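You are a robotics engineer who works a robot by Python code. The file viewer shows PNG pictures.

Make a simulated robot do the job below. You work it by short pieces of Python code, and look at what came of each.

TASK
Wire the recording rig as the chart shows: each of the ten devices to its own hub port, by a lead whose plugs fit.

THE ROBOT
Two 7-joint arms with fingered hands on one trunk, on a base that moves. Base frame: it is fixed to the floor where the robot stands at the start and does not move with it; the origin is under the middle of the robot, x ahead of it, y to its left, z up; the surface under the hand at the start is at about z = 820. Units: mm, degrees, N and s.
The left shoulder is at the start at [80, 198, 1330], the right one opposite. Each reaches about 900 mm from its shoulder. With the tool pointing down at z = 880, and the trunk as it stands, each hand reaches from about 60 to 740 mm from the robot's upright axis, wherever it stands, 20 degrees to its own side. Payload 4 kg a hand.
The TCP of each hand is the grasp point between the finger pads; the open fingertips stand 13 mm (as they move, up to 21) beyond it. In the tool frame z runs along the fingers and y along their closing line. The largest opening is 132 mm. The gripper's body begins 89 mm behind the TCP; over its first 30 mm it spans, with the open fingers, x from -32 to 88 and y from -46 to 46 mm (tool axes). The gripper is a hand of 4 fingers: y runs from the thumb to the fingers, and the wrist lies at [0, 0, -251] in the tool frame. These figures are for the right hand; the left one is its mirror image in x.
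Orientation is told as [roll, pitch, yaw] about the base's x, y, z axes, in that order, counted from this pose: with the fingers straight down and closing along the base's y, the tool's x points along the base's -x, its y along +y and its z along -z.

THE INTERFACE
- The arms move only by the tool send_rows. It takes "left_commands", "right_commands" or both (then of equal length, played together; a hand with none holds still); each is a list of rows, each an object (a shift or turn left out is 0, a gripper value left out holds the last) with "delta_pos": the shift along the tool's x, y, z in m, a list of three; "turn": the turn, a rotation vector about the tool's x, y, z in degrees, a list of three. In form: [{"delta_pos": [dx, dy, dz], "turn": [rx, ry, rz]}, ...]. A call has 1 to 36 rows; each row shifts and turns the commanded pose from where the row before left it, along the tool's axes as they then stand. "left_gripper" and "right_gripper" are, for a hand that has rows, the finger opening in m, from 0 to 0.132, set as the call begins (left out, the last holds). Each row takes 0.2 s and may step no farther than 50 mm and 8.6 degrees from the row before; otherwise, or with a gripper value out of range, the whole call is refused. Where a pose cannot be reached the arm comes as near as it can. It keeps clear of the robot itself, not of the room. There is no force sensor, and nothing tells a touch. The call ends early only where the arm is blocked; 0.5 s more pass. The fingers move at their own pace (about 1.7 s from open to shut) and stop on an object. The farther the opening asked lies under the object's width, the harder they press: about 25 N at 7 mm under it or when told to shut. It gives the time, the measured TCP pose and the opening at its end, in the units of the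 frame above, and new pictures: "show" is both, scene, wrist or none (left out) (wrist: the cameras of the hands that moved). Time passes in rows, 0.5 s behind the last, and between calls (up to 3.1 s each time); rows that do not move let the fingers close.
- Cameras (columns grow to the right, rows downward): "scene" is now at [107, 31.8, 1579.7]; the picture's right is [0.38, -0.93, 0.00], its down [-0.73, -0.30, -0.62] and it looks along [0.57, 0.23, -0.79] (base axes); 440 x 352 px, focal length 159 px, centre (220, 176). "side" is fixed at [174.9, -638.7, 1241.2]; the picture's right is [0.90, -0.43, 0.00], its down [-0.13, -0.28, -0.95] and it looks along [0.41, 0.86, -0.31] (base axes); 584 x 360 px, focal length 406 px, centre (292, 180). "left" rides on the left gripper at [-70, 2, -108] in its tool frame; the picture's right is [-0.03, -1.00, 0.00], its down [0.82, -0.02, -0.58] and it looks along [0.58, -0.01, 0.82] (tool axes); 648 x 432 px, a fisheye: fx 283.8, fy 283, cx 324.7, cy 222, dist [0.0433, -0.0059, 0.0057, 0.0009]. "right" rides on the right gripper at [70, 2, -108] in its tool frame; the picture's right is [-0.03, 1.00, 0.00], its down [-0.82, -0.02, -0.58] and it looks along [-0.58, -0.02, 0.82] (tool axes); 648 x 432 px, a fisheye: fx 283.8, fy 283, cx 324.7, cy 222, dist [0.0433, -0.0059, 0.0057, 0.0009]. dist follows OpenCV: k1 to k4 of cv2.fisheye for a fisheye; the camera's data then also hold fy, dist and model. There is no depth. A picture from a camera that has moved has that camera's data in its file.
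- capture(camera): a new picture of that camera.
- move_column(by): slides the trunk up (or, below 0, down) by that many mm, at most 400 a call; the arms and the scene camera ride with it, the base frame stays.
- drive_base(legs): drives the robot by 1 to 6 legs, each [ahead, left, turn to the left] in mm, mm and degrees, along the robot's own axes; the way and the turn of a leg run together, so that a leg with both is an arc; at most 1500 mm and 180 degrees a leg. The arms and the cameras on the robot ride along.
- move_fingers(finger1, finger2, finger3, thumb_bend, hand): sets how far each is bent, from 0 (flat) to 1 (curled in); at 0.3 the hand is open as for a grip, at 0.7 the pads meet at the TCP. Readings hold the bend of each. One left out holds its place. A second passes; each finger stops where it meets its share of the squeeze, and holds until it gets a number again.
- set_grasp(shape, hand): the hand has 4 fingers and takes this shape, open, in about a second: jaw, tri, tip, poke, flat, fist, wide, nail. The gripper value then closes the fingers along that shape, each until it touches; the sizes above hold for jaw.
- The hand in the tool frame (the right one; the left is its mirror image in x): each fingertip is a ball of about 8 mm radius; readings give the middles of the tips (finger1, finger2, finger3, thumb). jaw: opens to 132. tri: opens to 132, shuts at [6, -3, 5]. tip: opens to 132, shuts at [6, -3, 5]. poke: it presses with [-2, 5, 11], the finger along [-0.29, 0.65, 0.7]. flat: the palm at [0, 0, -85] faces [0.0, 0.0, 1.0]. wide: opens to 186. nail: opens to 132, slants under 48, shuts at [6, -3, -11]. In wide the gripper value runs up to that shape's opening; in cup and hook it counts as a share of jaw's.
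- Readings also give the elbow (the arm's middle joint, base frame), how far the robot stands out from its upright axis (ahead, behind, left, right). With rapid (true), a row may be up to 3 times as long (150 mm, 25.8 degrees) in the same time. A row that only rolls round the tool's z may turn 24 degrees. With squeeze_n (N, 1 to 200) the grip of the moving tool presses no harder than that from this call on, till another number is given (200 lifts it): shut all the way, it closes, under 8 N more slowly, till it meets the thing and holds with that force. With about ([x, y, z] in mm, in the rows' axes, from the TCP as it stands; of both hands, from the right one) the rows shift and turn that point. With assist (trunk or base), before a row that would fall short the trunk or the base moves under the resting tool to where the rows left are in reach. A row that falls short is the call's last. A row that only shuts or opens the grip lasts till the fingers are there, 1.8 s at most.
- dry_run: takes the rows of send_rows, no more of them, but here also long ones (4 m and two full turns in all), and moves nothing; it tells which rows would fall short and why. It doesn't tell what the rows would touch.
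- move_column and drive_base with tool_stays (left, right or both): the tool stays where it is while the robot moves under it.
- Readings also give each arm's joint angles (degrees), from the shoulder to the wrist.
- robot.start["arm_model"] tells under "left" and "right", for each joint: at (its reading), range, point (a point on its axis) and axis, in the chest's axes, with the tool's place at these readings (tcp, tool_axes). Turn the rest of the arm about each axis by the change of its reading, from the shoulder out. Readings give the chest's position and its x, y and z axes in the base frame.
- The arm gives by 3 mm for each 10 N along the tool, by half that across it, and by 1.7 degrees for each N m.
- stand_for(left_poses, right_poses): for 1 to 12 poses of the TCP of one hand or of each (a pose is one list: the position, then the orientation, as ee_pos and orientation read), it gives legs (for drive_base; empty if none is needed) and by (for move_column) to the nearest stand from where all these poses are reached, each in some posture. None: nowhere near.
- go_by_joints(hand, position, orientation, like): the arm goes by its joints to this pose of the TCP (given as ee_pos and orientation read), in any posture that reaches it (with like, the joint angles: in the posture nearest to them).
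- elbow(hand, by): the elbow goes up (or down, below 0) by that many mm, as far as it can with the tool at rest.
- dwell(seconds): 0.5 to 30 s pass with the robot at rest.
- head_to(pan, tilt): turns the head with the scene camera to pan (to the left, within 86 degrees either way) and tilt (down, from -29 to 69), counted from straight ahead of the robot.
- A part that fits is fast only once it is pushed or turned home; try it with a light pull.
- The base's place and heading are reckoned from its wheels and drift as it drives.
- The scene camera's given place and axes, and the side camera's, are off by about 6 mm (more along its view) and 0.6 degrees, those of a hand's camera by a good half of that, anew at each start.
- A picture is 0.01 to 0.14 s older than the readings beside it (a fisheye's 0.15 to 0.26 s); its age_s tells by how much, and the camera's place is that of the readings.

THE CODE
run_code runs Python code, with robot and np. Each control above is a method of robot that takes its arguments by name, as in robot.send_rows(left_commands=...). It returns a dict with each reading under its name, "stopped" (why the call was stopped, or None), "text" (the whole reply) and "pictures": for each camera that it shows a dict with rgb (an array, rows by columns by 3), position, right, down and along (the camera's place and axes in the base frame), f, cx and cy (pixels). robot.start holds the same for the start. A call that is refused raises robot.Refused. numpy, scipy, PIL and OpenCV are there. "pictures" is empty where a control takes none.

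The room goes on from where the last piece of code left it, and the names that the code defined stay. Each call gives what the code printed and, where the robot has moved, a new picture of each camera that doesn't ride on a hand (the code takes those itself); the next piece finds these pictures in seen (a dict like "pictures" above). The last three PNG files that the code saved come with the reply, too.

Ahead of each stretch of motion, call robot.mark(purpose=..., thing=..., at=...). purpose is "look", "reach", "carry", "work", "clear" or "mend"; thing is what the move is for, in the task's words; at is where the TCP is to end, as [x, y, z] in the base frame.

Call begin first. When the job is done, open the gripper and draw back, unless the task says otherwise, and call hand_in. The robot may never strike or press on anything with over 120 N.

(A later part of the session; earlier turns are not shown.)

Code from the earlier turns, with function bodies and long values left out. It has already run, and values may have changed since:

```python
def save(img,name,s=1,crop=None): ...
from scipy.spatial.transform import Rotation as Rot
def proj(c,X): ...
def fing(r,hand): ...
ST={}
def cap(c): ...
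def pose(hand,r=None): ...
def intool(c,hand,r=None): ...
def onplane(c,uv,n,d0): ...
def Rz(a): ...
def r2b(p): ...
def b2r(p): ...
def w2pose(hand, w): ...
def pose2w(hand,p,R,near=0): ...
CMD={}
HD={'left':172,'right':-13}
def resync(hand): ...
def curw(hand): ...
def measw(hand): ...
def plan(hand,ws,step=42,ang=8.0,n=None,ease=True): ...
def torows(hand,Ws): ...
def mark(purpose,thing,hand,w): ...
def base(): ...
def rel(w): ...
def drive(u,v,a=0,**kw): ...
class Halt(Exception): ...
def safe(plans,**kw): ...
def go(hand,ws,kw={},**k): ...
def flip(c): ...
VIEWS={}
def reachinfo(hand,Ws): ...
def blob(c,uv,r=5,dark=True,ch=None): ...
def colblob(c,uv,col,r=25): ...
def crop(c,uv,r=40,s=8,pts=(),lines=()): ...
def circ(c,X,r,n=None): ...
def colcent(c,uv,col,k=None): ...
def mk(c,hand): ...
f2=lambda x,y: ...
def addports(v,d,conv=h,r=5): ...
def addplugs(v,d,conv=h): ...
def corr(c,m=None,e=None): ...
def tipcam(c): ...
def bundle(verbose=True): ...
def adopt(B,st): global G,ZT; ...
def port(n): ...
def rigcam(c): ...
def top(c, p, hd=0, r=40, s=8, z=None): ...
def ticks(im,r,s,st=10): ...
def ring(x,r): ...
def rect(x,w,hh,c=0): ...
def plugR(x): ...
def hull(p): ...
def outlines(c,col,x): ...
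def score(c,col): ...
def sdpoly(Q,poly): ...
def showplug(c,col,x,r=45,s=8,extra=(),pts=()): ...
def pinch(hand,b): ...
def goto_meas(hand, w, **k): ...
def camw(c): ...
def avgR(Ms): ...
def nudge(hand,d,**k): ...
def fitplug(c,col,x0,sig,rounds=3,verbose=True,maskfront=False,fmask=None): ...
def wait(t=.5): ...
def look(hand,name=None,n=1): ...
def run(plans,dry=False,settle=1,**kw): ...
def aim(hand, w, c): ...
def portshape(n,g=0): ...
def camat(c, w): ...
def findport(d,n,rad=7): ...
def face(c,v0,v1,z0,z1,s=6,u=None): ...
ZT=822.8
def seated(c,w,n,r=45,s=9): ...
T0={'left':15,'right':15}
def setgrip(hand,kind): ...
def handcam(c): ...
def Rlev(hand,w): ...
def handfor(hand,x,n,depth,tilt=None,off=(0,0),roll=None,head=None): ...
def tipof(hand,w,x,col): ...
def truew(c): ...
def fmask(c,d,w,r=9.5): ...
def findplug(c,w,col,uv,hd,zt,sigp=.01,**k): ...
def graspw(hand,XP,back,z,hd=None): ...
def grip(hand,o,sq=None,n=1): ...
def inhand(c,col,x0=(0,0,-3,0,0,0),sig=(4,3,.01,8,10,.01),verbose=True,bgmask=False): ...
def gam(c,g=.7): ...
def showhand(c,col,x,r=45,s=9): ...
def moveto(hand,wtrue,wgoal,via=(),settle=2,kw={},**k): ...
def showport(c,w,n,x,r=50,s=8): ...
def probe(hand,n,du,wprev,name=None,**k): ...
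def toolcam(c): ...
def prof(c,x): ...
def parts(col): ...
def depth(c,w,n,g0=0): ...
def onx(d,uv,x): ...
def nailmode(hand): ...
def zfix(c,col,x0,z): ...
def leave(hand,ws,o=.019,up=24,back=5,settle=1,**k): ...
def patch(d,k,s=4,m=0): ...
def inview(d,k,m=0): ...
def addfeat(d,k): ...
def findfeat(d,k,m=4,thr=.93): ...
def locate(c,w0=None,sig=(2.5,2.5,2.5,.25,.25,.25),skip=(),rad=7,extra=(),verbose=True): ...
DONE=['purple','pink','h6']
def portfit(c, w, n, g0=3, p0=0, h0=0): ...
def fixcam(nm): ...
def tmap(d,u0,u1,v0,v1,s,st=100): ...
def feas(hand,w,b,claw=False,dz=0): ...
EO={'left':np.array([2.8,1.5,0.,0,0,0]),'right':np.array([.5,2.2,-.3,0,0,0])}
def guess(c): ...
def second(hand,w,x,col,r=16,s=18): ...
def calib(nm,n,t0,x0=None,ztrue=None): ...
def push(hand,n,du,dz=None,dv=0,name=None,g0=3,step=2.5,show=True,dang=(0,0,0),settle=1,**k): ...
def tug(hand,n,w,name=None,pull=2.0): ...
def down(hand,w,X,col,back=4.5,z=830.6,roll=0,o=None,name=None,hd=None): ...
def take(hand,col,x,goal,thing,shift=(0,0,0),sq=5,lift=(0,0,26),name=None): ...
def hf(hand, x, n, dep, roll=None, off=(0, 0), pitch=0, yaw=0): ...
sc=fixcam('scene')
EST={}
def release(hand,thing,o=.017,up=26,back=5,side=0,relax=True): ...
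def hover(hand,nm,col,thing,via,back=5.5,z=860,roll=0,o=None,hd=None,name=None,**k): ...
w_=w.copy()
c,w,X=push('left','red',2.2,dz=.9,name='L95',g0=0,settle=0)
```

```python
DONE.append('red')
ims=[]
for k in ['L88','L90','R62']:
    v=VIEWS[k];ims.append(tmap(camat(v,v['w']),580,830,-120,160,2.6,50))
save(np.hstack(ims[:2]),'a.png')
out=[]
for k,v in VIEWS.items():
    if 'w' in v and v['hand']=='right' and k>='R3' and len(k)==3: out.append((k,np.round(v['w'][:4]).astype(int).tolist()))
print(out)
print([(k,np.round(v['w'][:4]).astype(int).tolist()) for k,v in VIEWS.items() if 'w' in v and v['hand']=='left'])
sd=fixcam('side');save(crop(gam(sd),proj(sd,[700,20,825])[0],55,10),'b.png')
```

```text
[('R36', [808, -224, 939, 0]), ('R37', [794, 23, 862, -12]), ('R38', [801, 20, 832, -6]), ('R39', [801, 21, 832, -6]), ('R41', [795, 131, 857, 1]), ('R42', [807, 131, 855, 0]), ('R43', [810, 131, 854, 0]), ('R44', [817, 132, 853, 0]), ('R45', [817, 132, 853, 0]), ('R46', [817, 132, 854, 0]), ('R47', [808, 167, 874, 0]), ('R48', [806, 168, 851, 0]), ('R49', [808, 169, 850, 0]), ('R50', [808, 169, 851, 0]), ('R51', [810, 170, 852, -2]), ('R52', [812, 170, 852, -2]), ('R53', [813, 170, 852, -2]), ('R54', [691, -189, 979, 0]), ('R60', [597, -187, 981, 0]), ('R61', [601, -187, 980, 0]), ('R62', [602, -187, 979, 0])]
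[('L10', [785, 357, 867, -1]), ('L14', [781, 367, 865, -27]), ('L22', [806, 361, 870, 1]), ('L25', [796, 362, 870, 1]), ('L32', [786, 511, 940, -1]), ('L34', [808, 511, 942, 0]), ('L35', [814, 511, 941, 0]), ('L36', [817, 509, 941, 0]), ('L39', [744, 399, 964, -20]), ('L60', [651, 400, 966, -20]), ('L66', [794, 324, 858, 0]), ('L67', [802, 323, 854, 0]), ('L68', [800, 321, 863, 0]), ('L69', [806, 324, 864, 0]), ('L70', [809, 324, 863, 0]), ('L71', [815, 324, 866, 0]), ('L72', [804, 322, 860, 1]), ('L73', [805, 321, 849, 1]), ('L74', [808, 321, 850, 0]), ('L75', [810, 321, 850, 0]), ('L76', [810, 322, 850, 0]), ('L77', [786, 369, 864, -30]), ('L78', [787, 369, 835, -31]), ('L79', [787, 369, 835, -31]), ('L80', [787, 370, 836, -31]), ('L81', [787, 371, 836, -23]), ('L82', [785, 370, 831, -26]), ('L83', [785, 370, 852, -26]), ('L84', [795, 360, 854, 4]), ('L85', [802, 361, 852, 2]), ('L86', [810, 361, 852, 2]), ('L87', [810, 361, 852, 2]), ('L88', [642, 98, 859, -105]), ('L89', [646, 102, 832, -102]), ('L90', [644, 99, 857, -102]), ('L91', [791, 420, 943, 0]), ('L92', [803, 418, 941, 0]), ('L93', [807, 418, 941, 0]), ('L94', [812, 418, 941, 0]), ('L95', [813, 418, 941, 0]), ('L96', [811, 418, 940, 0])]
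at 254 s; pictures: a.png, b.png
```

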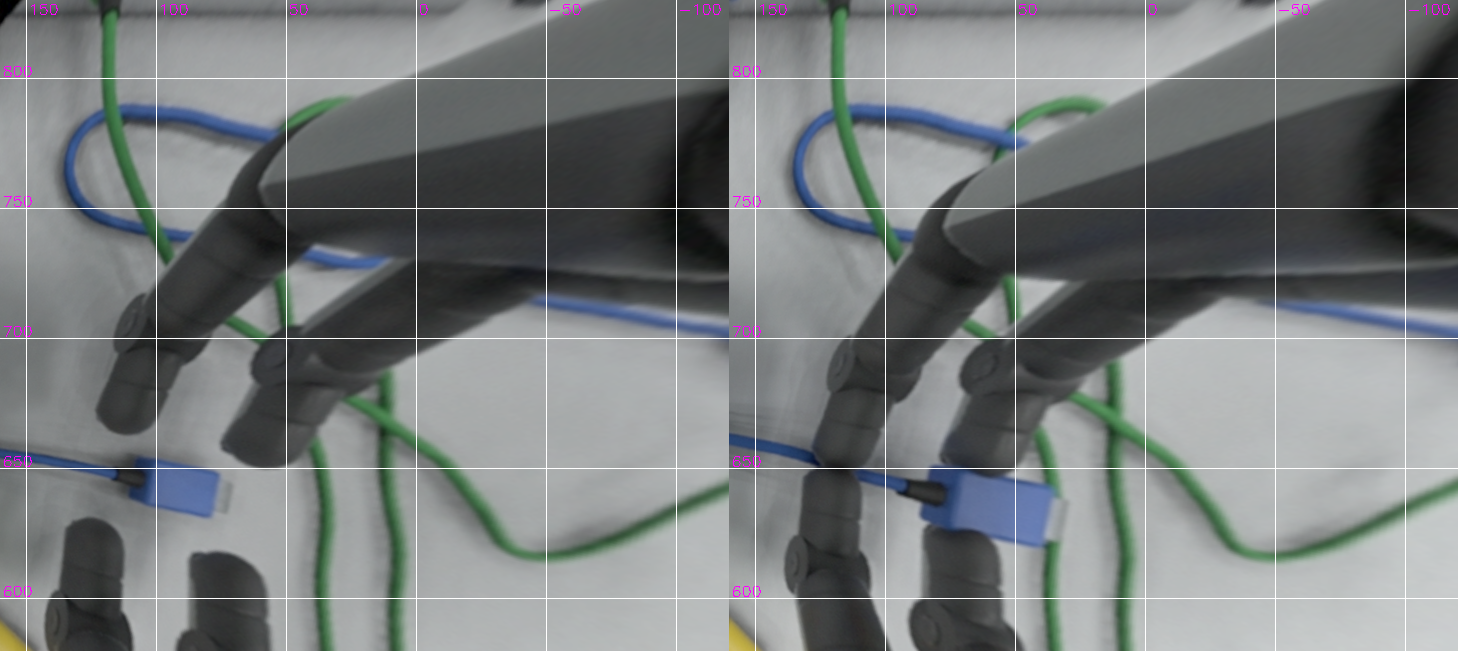

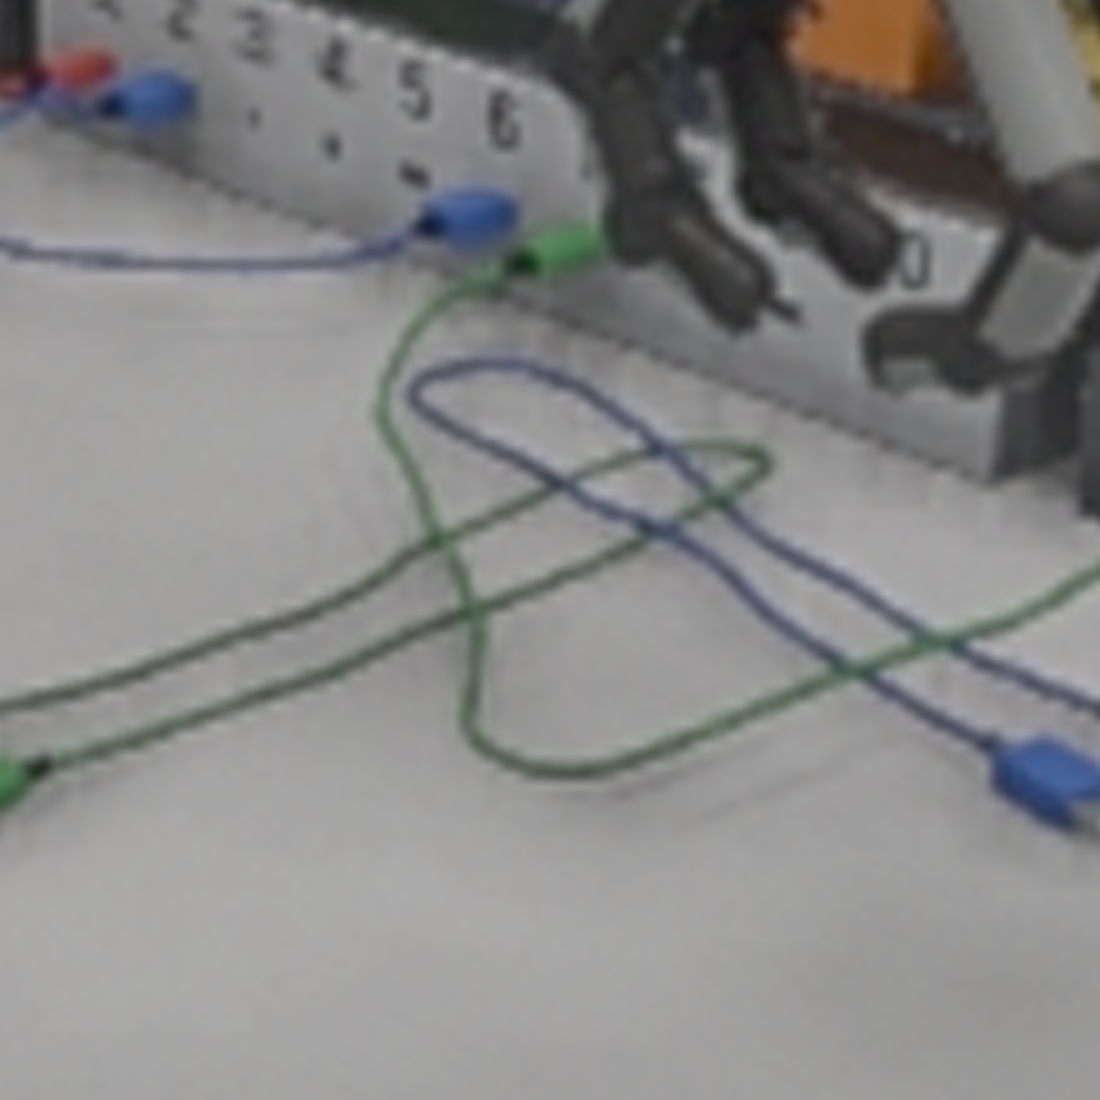

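```python
ims=[]
for k in ['R47','R53','R54','R42','L84','L91']:
    v=VIEWS[k];ims.append(tmap(camat(v,v['w']),670,820,-40,140,3,50))
save(np.vstack([np.hstack(ims[:3]),np.hstack(ims[3:])]),'a.png')
sc=fixcam('scene');save(np.hstack([crop(gam(sc),proj(sc,[735,20,825])[0],14,28),crop(gam(sd),proj(sd,[755,30,825])[0],20,19.6)]),'b.png')
```

```text
Traceback (most recent call last):
  File "code176", line 5, in <module>
    sc=fixcam('scene');save(np.hstack([crop(gam(sc),proj(sc,[735,20,825])[0],14,28),crop(gam(sd),proj(sd,[755,30,825])[0],20,19.6)]),'b.png')
                                                                                    ~~~~^^^^^^^^^^^^^^^^^^^^^^^^^^^^^^^^^^^^^^^^^^
  File "code20", line 17, in crop
    im=cv2.warpAffine(c['rgb'],M,(2*r*s,2*r*s),flags=cv2.INTER_CUBIC)
cv2.error: OpenCV(4.12.0) :-1: error: (-5:Bad argument) in function 'warpAffine'
> Overload resolution failed:
>  - Can't parse 'dsize'. Sequence item with index 0 has a wrong type
>  - Can't parse 'dsize'. Sequence item with index 0 has a wrong type
at 254 s; pictures: a.png
```

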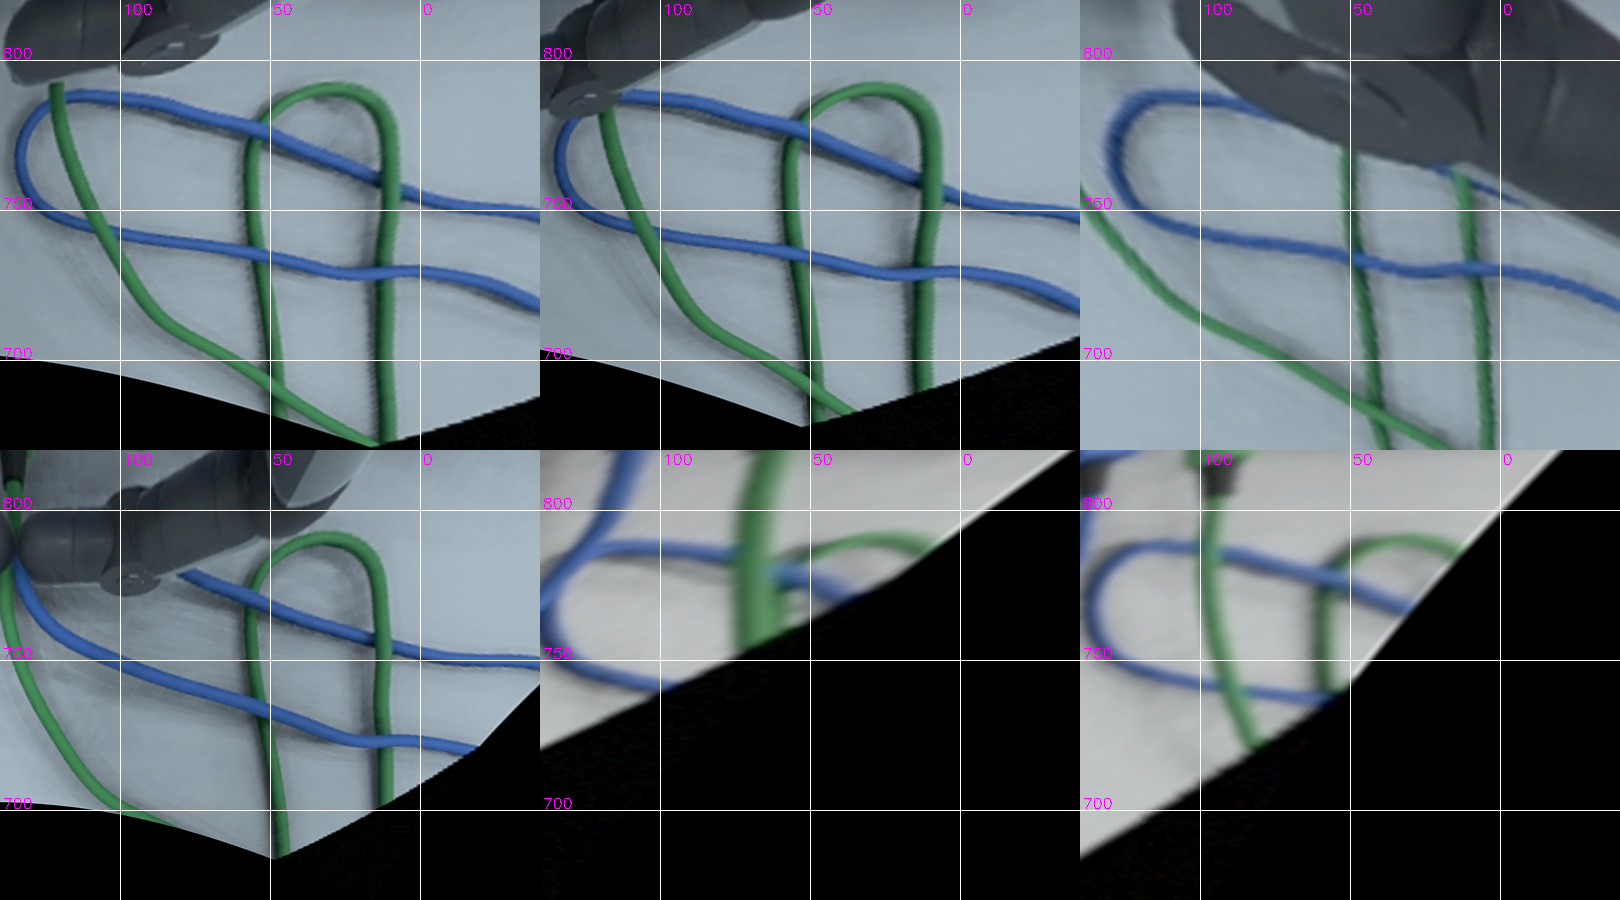

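```python
def relrows(hand,up=26,back=5,side=0,relax=1.6,then=(),**k):
    w0=curw(hand);d=Rz(w0[3])[:,0];w1=w0+[relax,0,.4*relax,0,0,0]
    wg=w1+np.r_[-back*d+Rot.from_euler('x',w0[5],degrees=True).apply([0,side,up]),0,0,0]
    P=[w0+(w1-w0)*.7+[0,0,.05,0,0,0],w1+[0,0,.1,0,0,0],w1+[0,0,.2,0,0,0],w1+[0,0,.35,0,0,0],w1+(wg-w1)*.3]
    if len(then):
        old=CMD[hand],HD[hand];CMD[hand]=w2pose(hand,P[-1]);HD[hand]=P[-1][3]
        try: Q=plan(hand,[wg]+list(then),**k)
        finally: CMD[hand],HD[hand]=old
        return np.vstack([P,Q])
    return np.vstack([P,wg])
def pad(P,n,front=None): 
    if front is not None: return np.vstack([[front]*(n-len(P)),P]) if n>len(P) else P
    return np.vstack([P]+[P[-1:]]*(n-len(P)))
def seehover(hand,nm,col,name):
    X=EST[nm];c=look(hand,name);w=locate(c,guess(c))
    X2=findplug(c,w,col,X[:3],X[3],ZT);print(nm,X2,'moved',X2[:2]-X[:2]);EST[nm]=X2
    save(showplug(gam(camat(c,w)),col,X2,45,8),'a.png');save(gam(c)['rgb'],'b.png',1.5);return c,w,X2
T0['right']=6
wg=graspw('right',EST['GA1'],6.5,860);wg[5]=3.5
print(feas('right',wg,base()[0]),feas('right',[802,284,854,0,8,12],base()[0]))
PR=plan('right',[[545,-60,935,95,4,1],wg-EO['right']])
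PLf=relrows('left',up=18,back=16,relax=1.2,then=[[740,425,980,-10,3,0],[590,440,985,-75,2,0]],step=30,ang=6)
n=max(len(PR),len(PLf));print(len(PR),len(PLf))
mark('reach','green lead plug for hub port 3','right',np.r_[wg[:2],831,wg[3:]])
safe({'left':pad(PLf,n),'right':pad(PR,n)},left_gripper=.025,right_gripper=.019,settle=1)
c,w,X=seehover('right','GA1','green','R63')
```

```text
(np.float64(400.5680067893788), np.float64(2.385267298367111), np.float64(-121.69675012734236)) (np.float64(614.572139577889), np.float64(21.418615618246612), np.float64(69.4186156182466))
23 20
left t 260.6 w [592.54 441.77 984.05 -74.97   2.1   -0.1 ] err [ 2.54  1.77 -0.95  0.03  0.1  -0.1 ] q [  6 -34  92  57 118 153 -54]
right t 260.6 w [506.44  34.16 860.03 172.21   6.11   3.48] err [ 0.26  1.64 -0.27  0.13  0.11 -0.02] q [  -1  -42   77   63  128  133 -130]
no landmarks
plug [502.63  36.1  828.6  173.29  -0.    -0.  ] +- [0.05 0.03 0.01 0.12 0.01 0.01] rms 0.081
GA1 [502.63  36.1  828.6  173.29  -0.    -0.  ] moved [2.39 0.49]
at 261 s; pictures: scene, side, a.png, b.png
```

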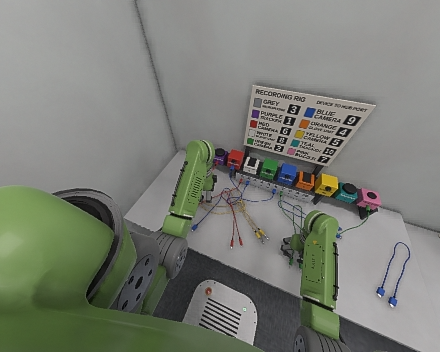

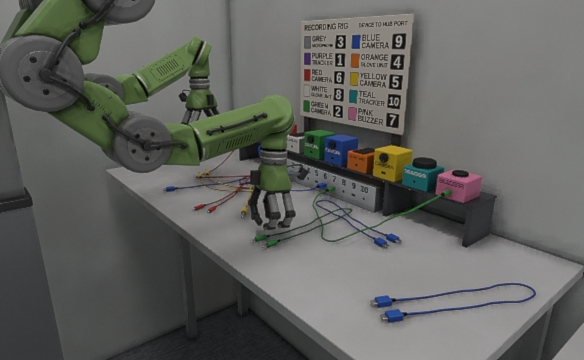

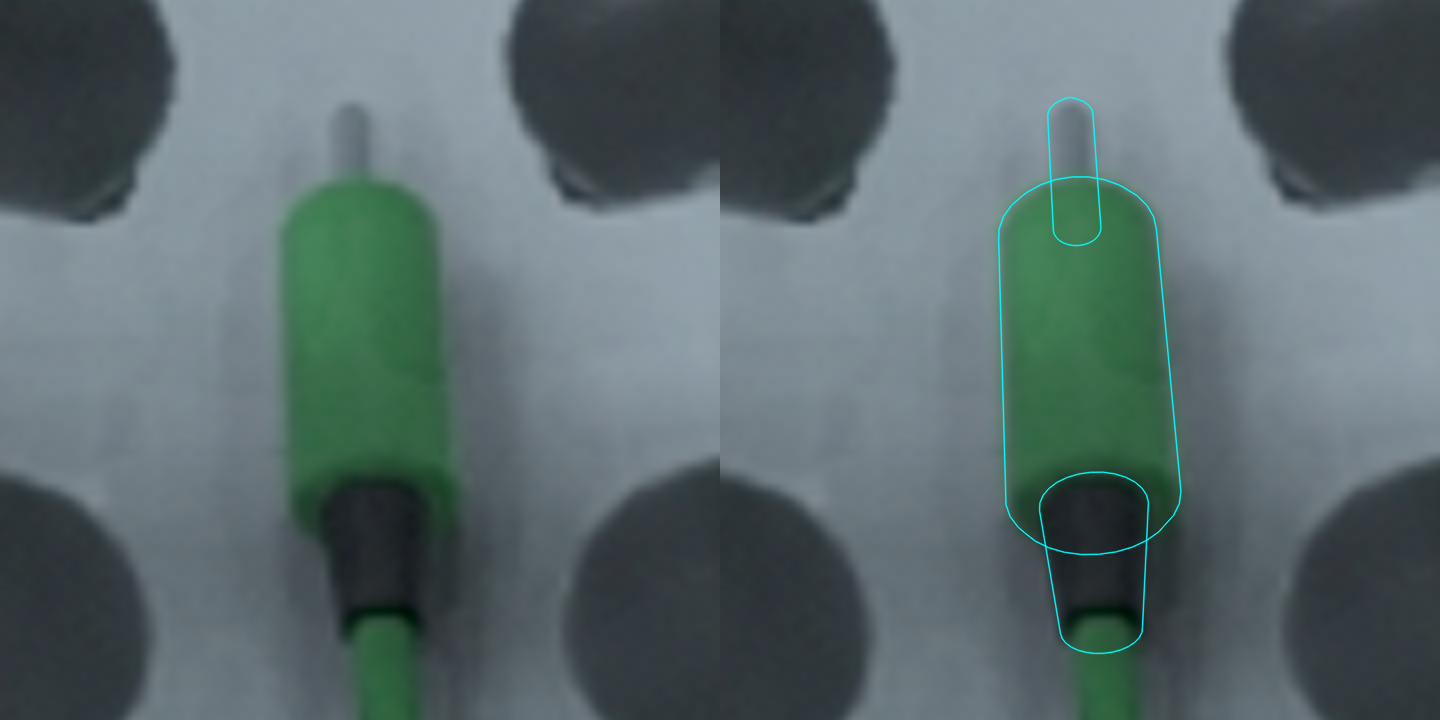

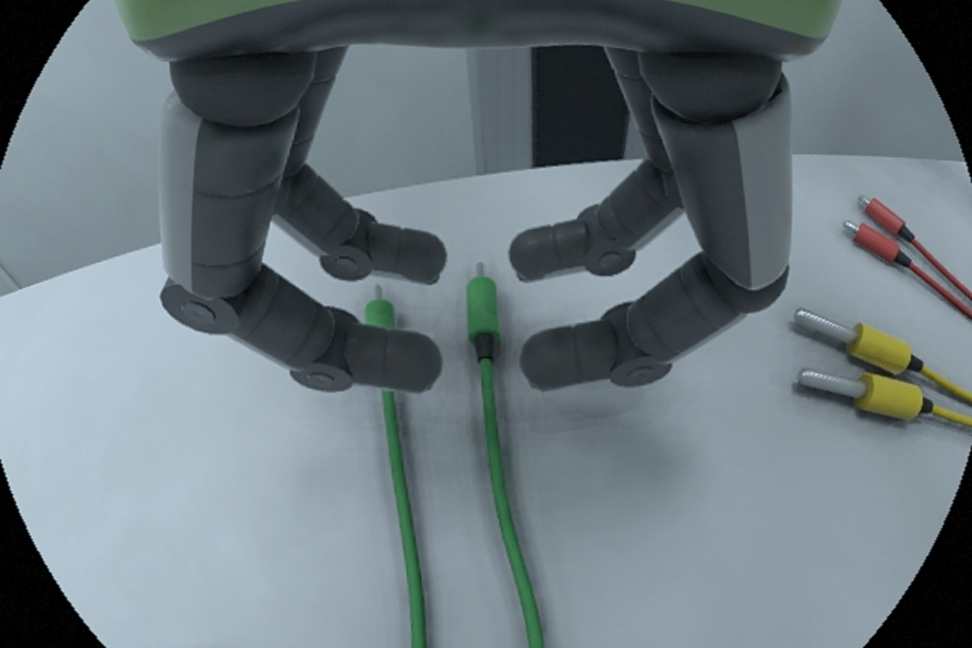

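```python
c,x=down('right',w,X,'green',back=6.5,z=830.0,roll=4,name='R64');fing(ST,'right')
def tipz(hand):
    p,R=pose(hand);print('tip z',[round(float(b2r(p+R@np.array(t_))[2]),1) for t_ in ST[hand+'_fingertips']])
tipz('right')
```

```text
right t 261.9 w [508.72  32.03 831.5  173.45   5.72   4.18] err [ 0.72 -0.13  1.04  0.22 -0.21  0.2 ] q [  -2  -39   72   62  132  127 -127]
inhand [ 8.09 -1.64 -2.91 -0.05  4.7   0.  ] gap 18.6 tips y 170.5 ctr y 163.7 cord -1 rms 0.087
right nail 19.3 [0.7, 0.7, 0.7, 0.54] [[18.3, 17.9, -11.2], [-17.5, 16.4, -11.2], [-17.9, -17.7, -11.0], [18.7, -16.9, -11.8]] None
tip z [829.4, 832.8, 830.2, 827.4]
at 262 s; pictures: scene, side, a.png, b.png
```

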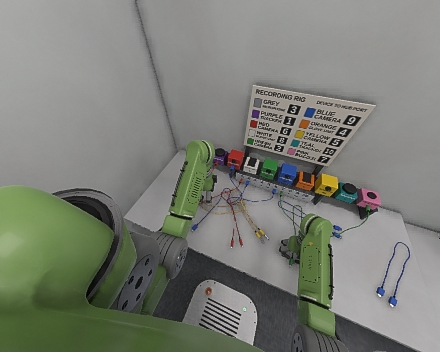

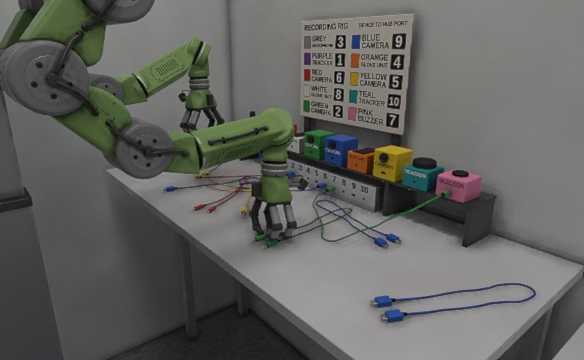

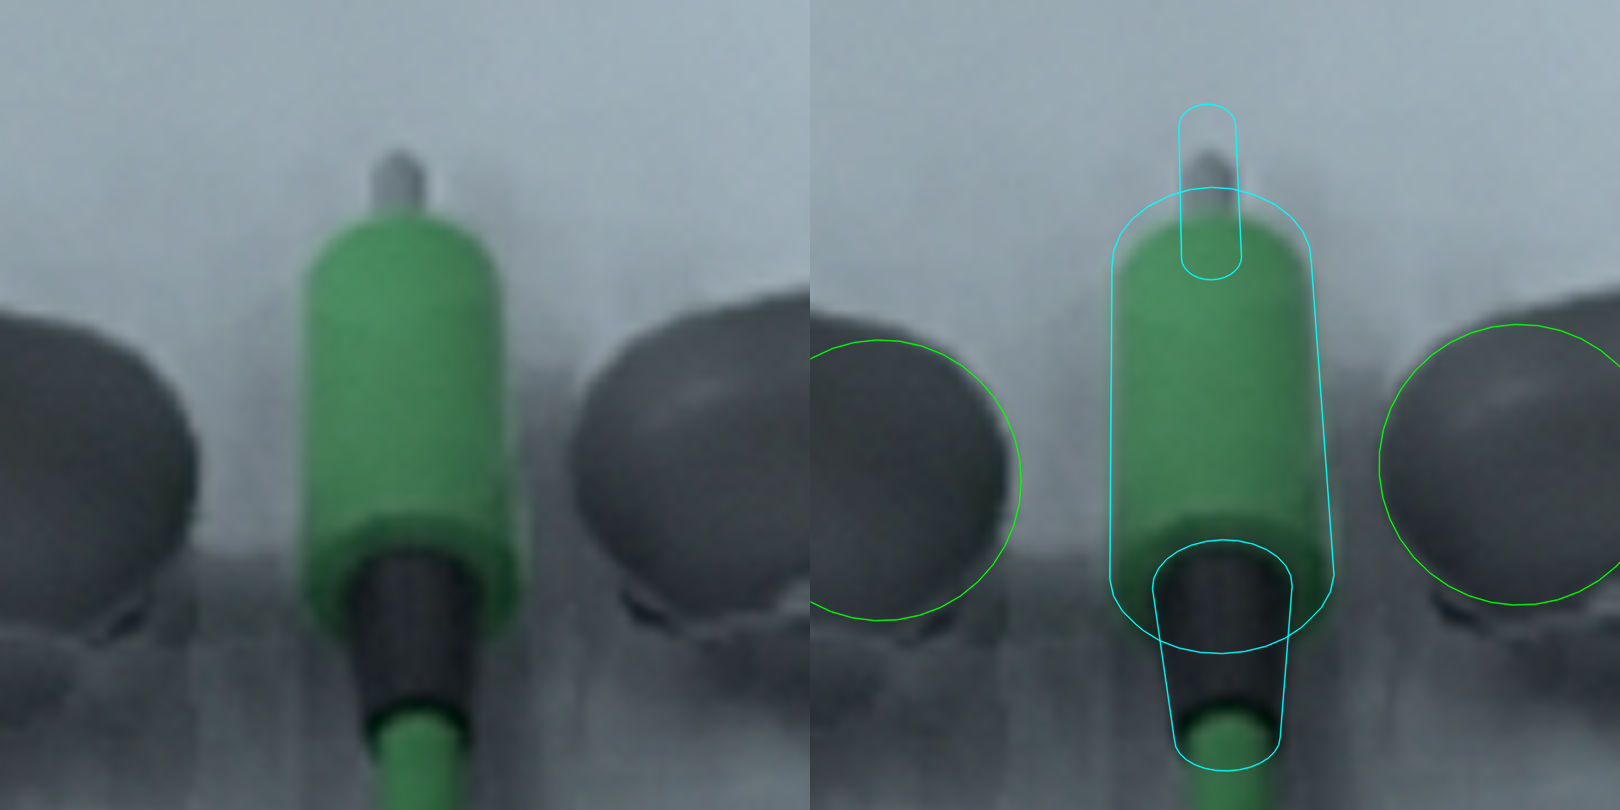

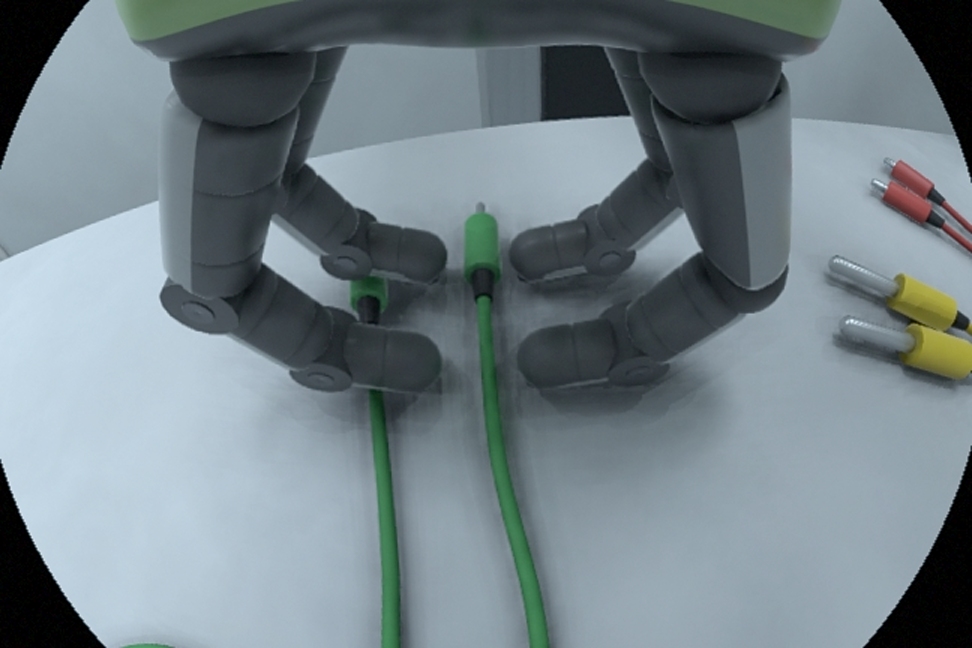

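```python
x[4]=0
c,x=take('right','green',x,'h3','green lead plug to hub port 3',shift=(0,0,0),sq=5,lift=(0,0,28),name='R65')
```

```text
right t 263.5 w [510.66  32.07 832.67 173.45   5.61   4.18] err [ 2.67 -0.09  2.21  0.22 -0.31  0.2 ] q [  -2  -39   72   62  132  127 -127]
right nail 2.9 [0.75, 0.73, 0.73, 0.61] [[17.5, 7.5, -9.9], [-18.6, 12.2, -12.3], [-18.2, -11.8, -10.7], [19.4, -8.3, -10.8]] None
right t 265.1 w [509.19  32.73 857.62 173.47   6.12   4.08] err [ 1.19  0.57 -0.84  0.24  0.19  0.1 ] q [  -2  -41   77   63  128  132 -130]
right nail 2.9 [0.75, 0.73, 0.73, 0.86] [[17.5, 7.5, -9.9], [-18.3, 11.9, -10.8], [-18.2, -11.8, -10.7], [19.4, -8.3, -10.8]] None
inhand [ 9.89  0.31 -5.73  0.69  1.71 -0.  ] gap 7.5 tips y 169.3 ctr y 165.8 cord -4 rms 0.07
at 265 s; pictures: scene, side, a.png, b.png
```

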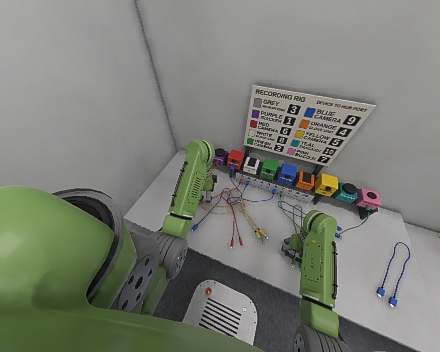

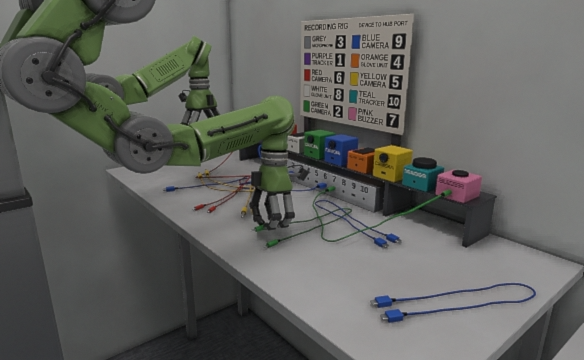

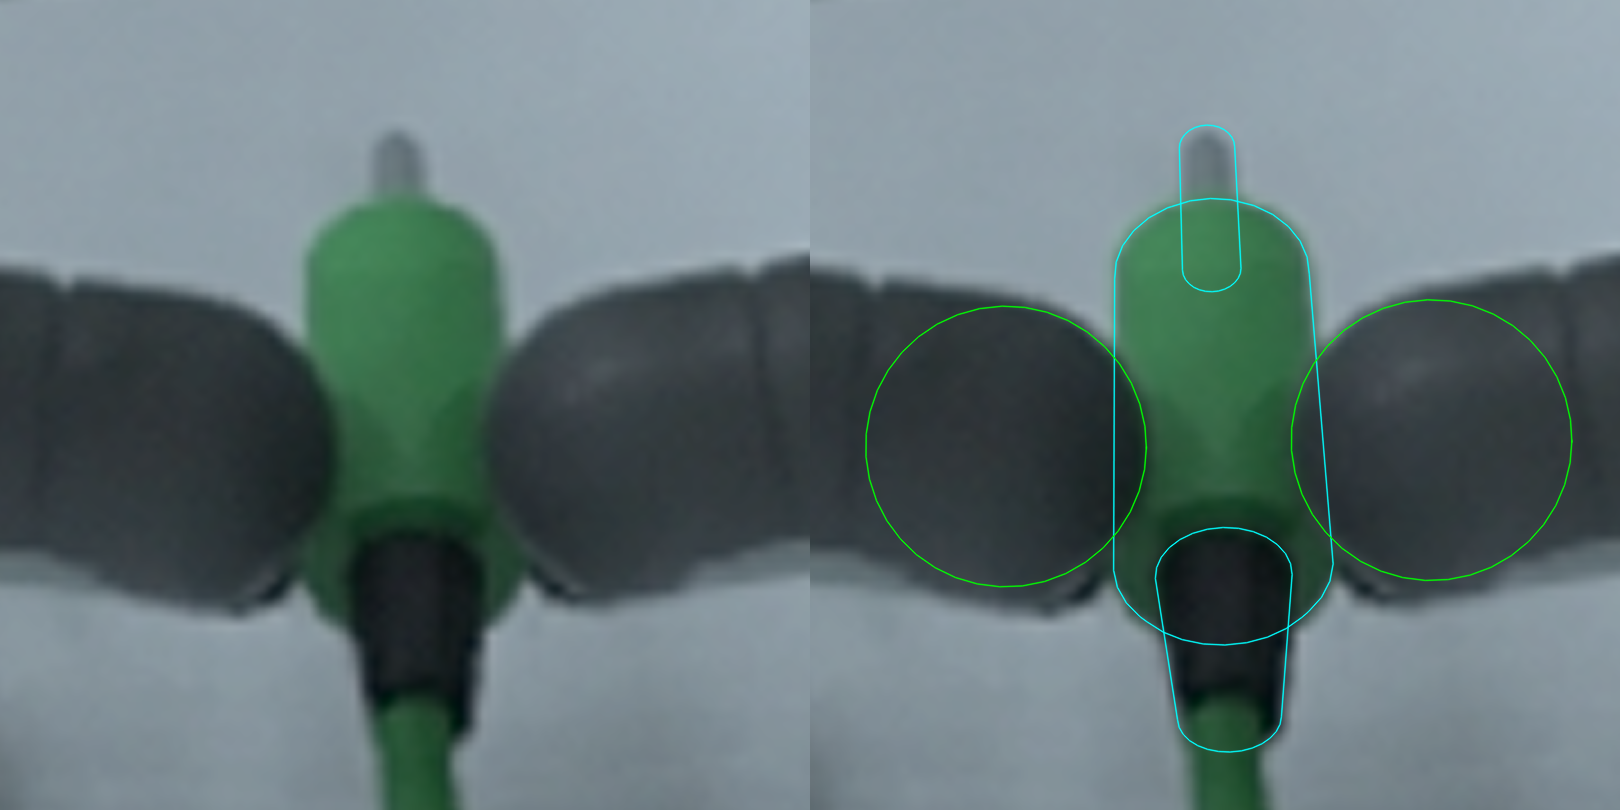

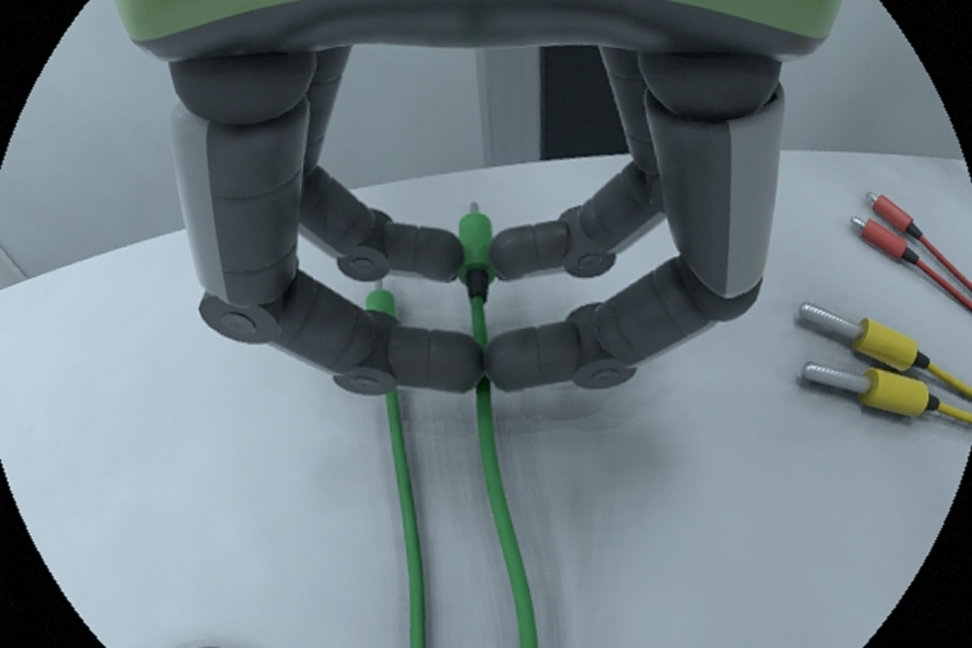

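```python
c2=look('left','L97');w2=locate(c2,guess(c2));save(gam(c2)['rgb'],'a.png',2)
sd=fixcam('side');sc=fixcam('scene');save(np.hstack([crop(gam(sd),proj(sd,[720,330,860])[0],50,8),crop(gam(sc),proj(sc,[720,330,860])[0],40,10)]),'b.png')
X=portfit(c2,w2,'red',0);X=portfit(c2,w2,'h1',0);X=portfit(c2,w2,'h2',0)
```

```text
loc [593.78 441.94 984.19 -75.26   2.12  -0.15] +- [1.99 1.28 1.69] vs read [-4.08 -2.17  0.25] h5:0.0 h9:0.1 h10:0.0
red gap 1.6 off [0.04 2.73] yaw,pitch,roll [14.1 29.4  0.7]
h1 gap -9.5 off [1.4  0.02] yaw,pitch,roll [14.1 19.9  0. ]
Traceback (most recent call last):
  File "code180", line 3, in <module>
    X=portfit(c2,w2,'red',0);X=portfit(c2,w2,'h1',0);X=portfit(c2,w2,'h2',0)
                                                       ~~~~~~~^^^^^^^^^^^^^^
  File "code123", line 5, in portfit
    x=fitplug(d,col,x,[4,2,.01,6,6,4 if col=='blue' else .01],rounds=2,verbose=False,fmask=fmask(c,d,w,8.5))
IndexError: index -1 is out of bounds for axis 0 with size 0
at 265 s; pictures: a.png, b.png
```

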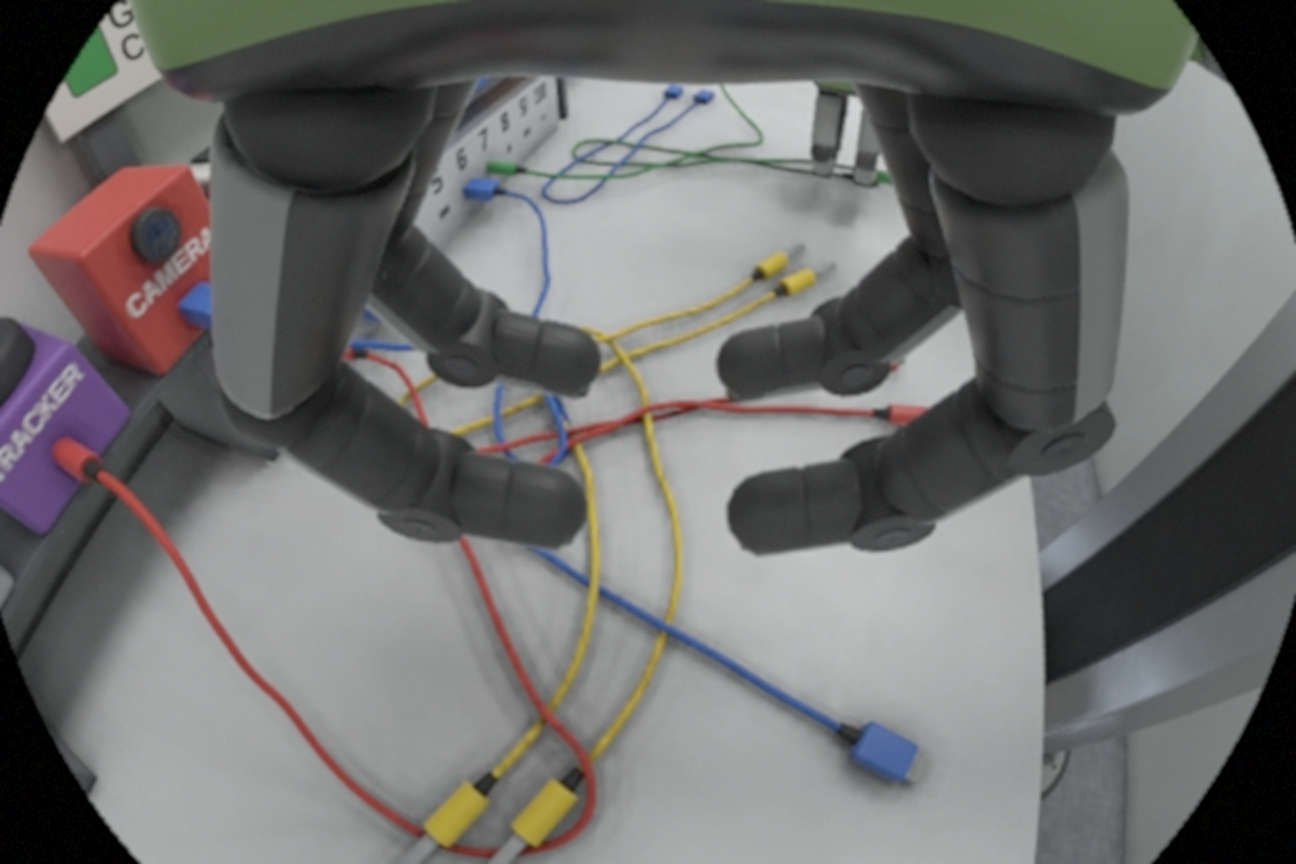

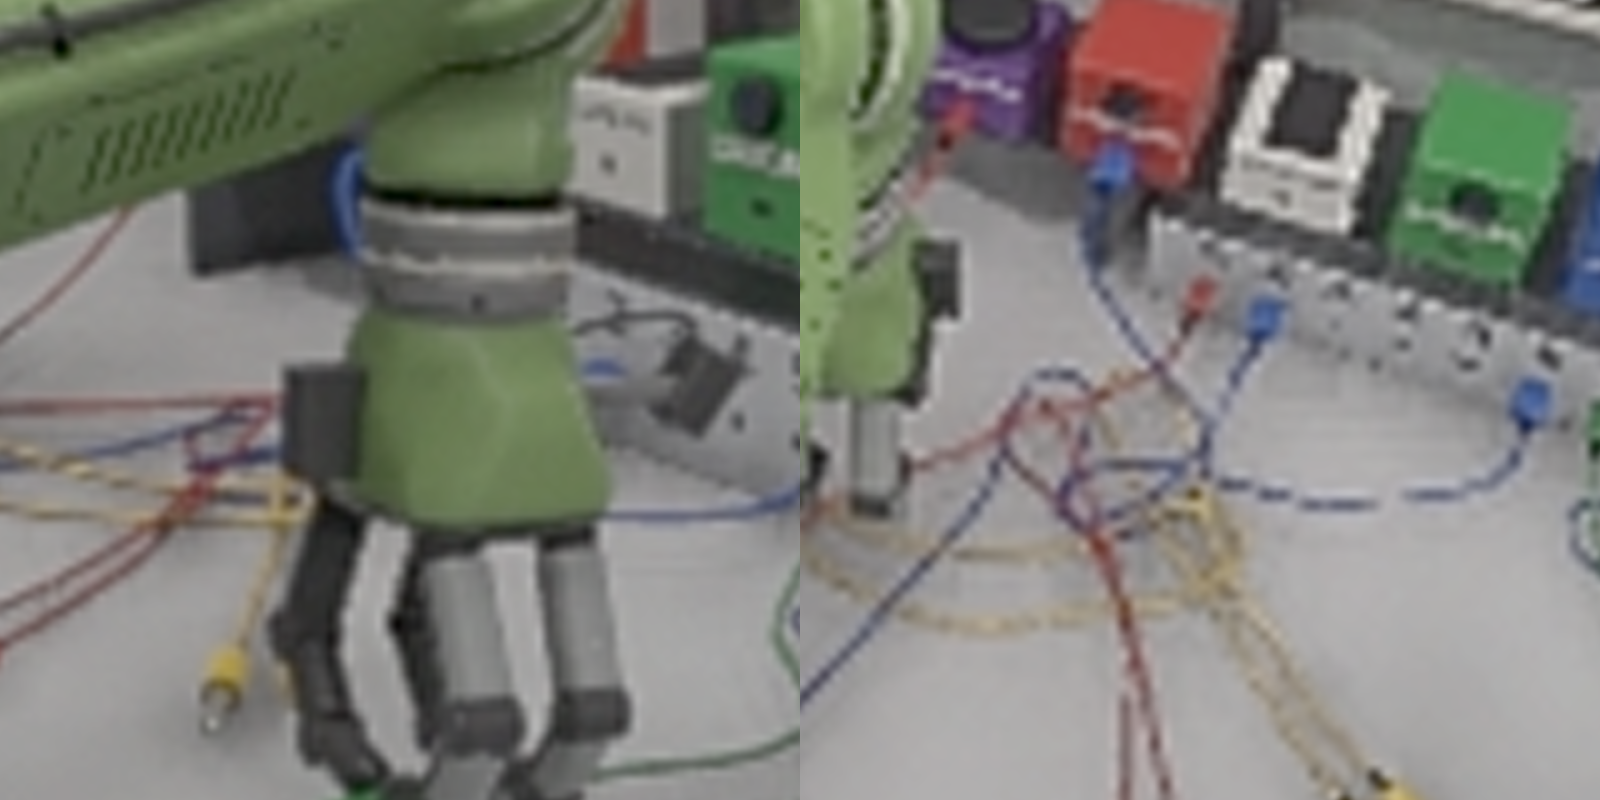

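```python
xa=x+[-.6,0,.6,0,-1.2,0]
wg=hf('right',xa,'h3',-6,roll=12,pitch=1);print(wg)
go('right',[[555,100,878,125,6,4],[650,205,888,60,6,7],[750,275,872,8,6.5,12],wg-EO['right']],step=36,kw=dict(settle=1,right_gripper=0,squeeze_n=200));fing(ST,'right')
c=look('right','R66');w=locate(c,guess(c),skip=['h3'])
x=inhand(c,'green',x,sig=(4,3,3,8,8,.01));print(tipof('right',w,x,'green')-port('h3'))
save(showport(c,w,'h3',x),'a.png');save(gam(c)['rgb'],'b.png',1.5)
```

```text
[786.39 282.55 855.19  -0.5    6.36  12.  ]
right t 270.4 w [785.75 281.65 855.26  -0.2    6.44  12.13] err [-0.13  1.29 -0.22  0.29  0.08  0.13] q [-21  35  10  50 157 102  81]
right nail 0.0 [0.76, 0.73, 0.73, 0.85] [[17.7, 4.5, -10.6], [-18.3, 11.9, -10.8], [-18.2, -11.8, -10.7], [18.9, -7.4, -10.6]] None
loc [788.99 284.27 853.96  -0.26   6.41  12.25] +- [0.3  0.11 0.23] vs read [ 2.38  0.94 -0.94] h4:0.0 h8:0.1 d2:0.1 d3:0.0 d4:0.2 d7:0.2
inhand [ 7.57  0.09 -4.74  0.27  0.13 -0.  ] gap 6.8 tips y 170.2 ctr y 167.3 cord 5 rms 0.055
[-5.12  1.44 -1.09]
at 270 s; pictures: scene, side, a.png, b.png
```

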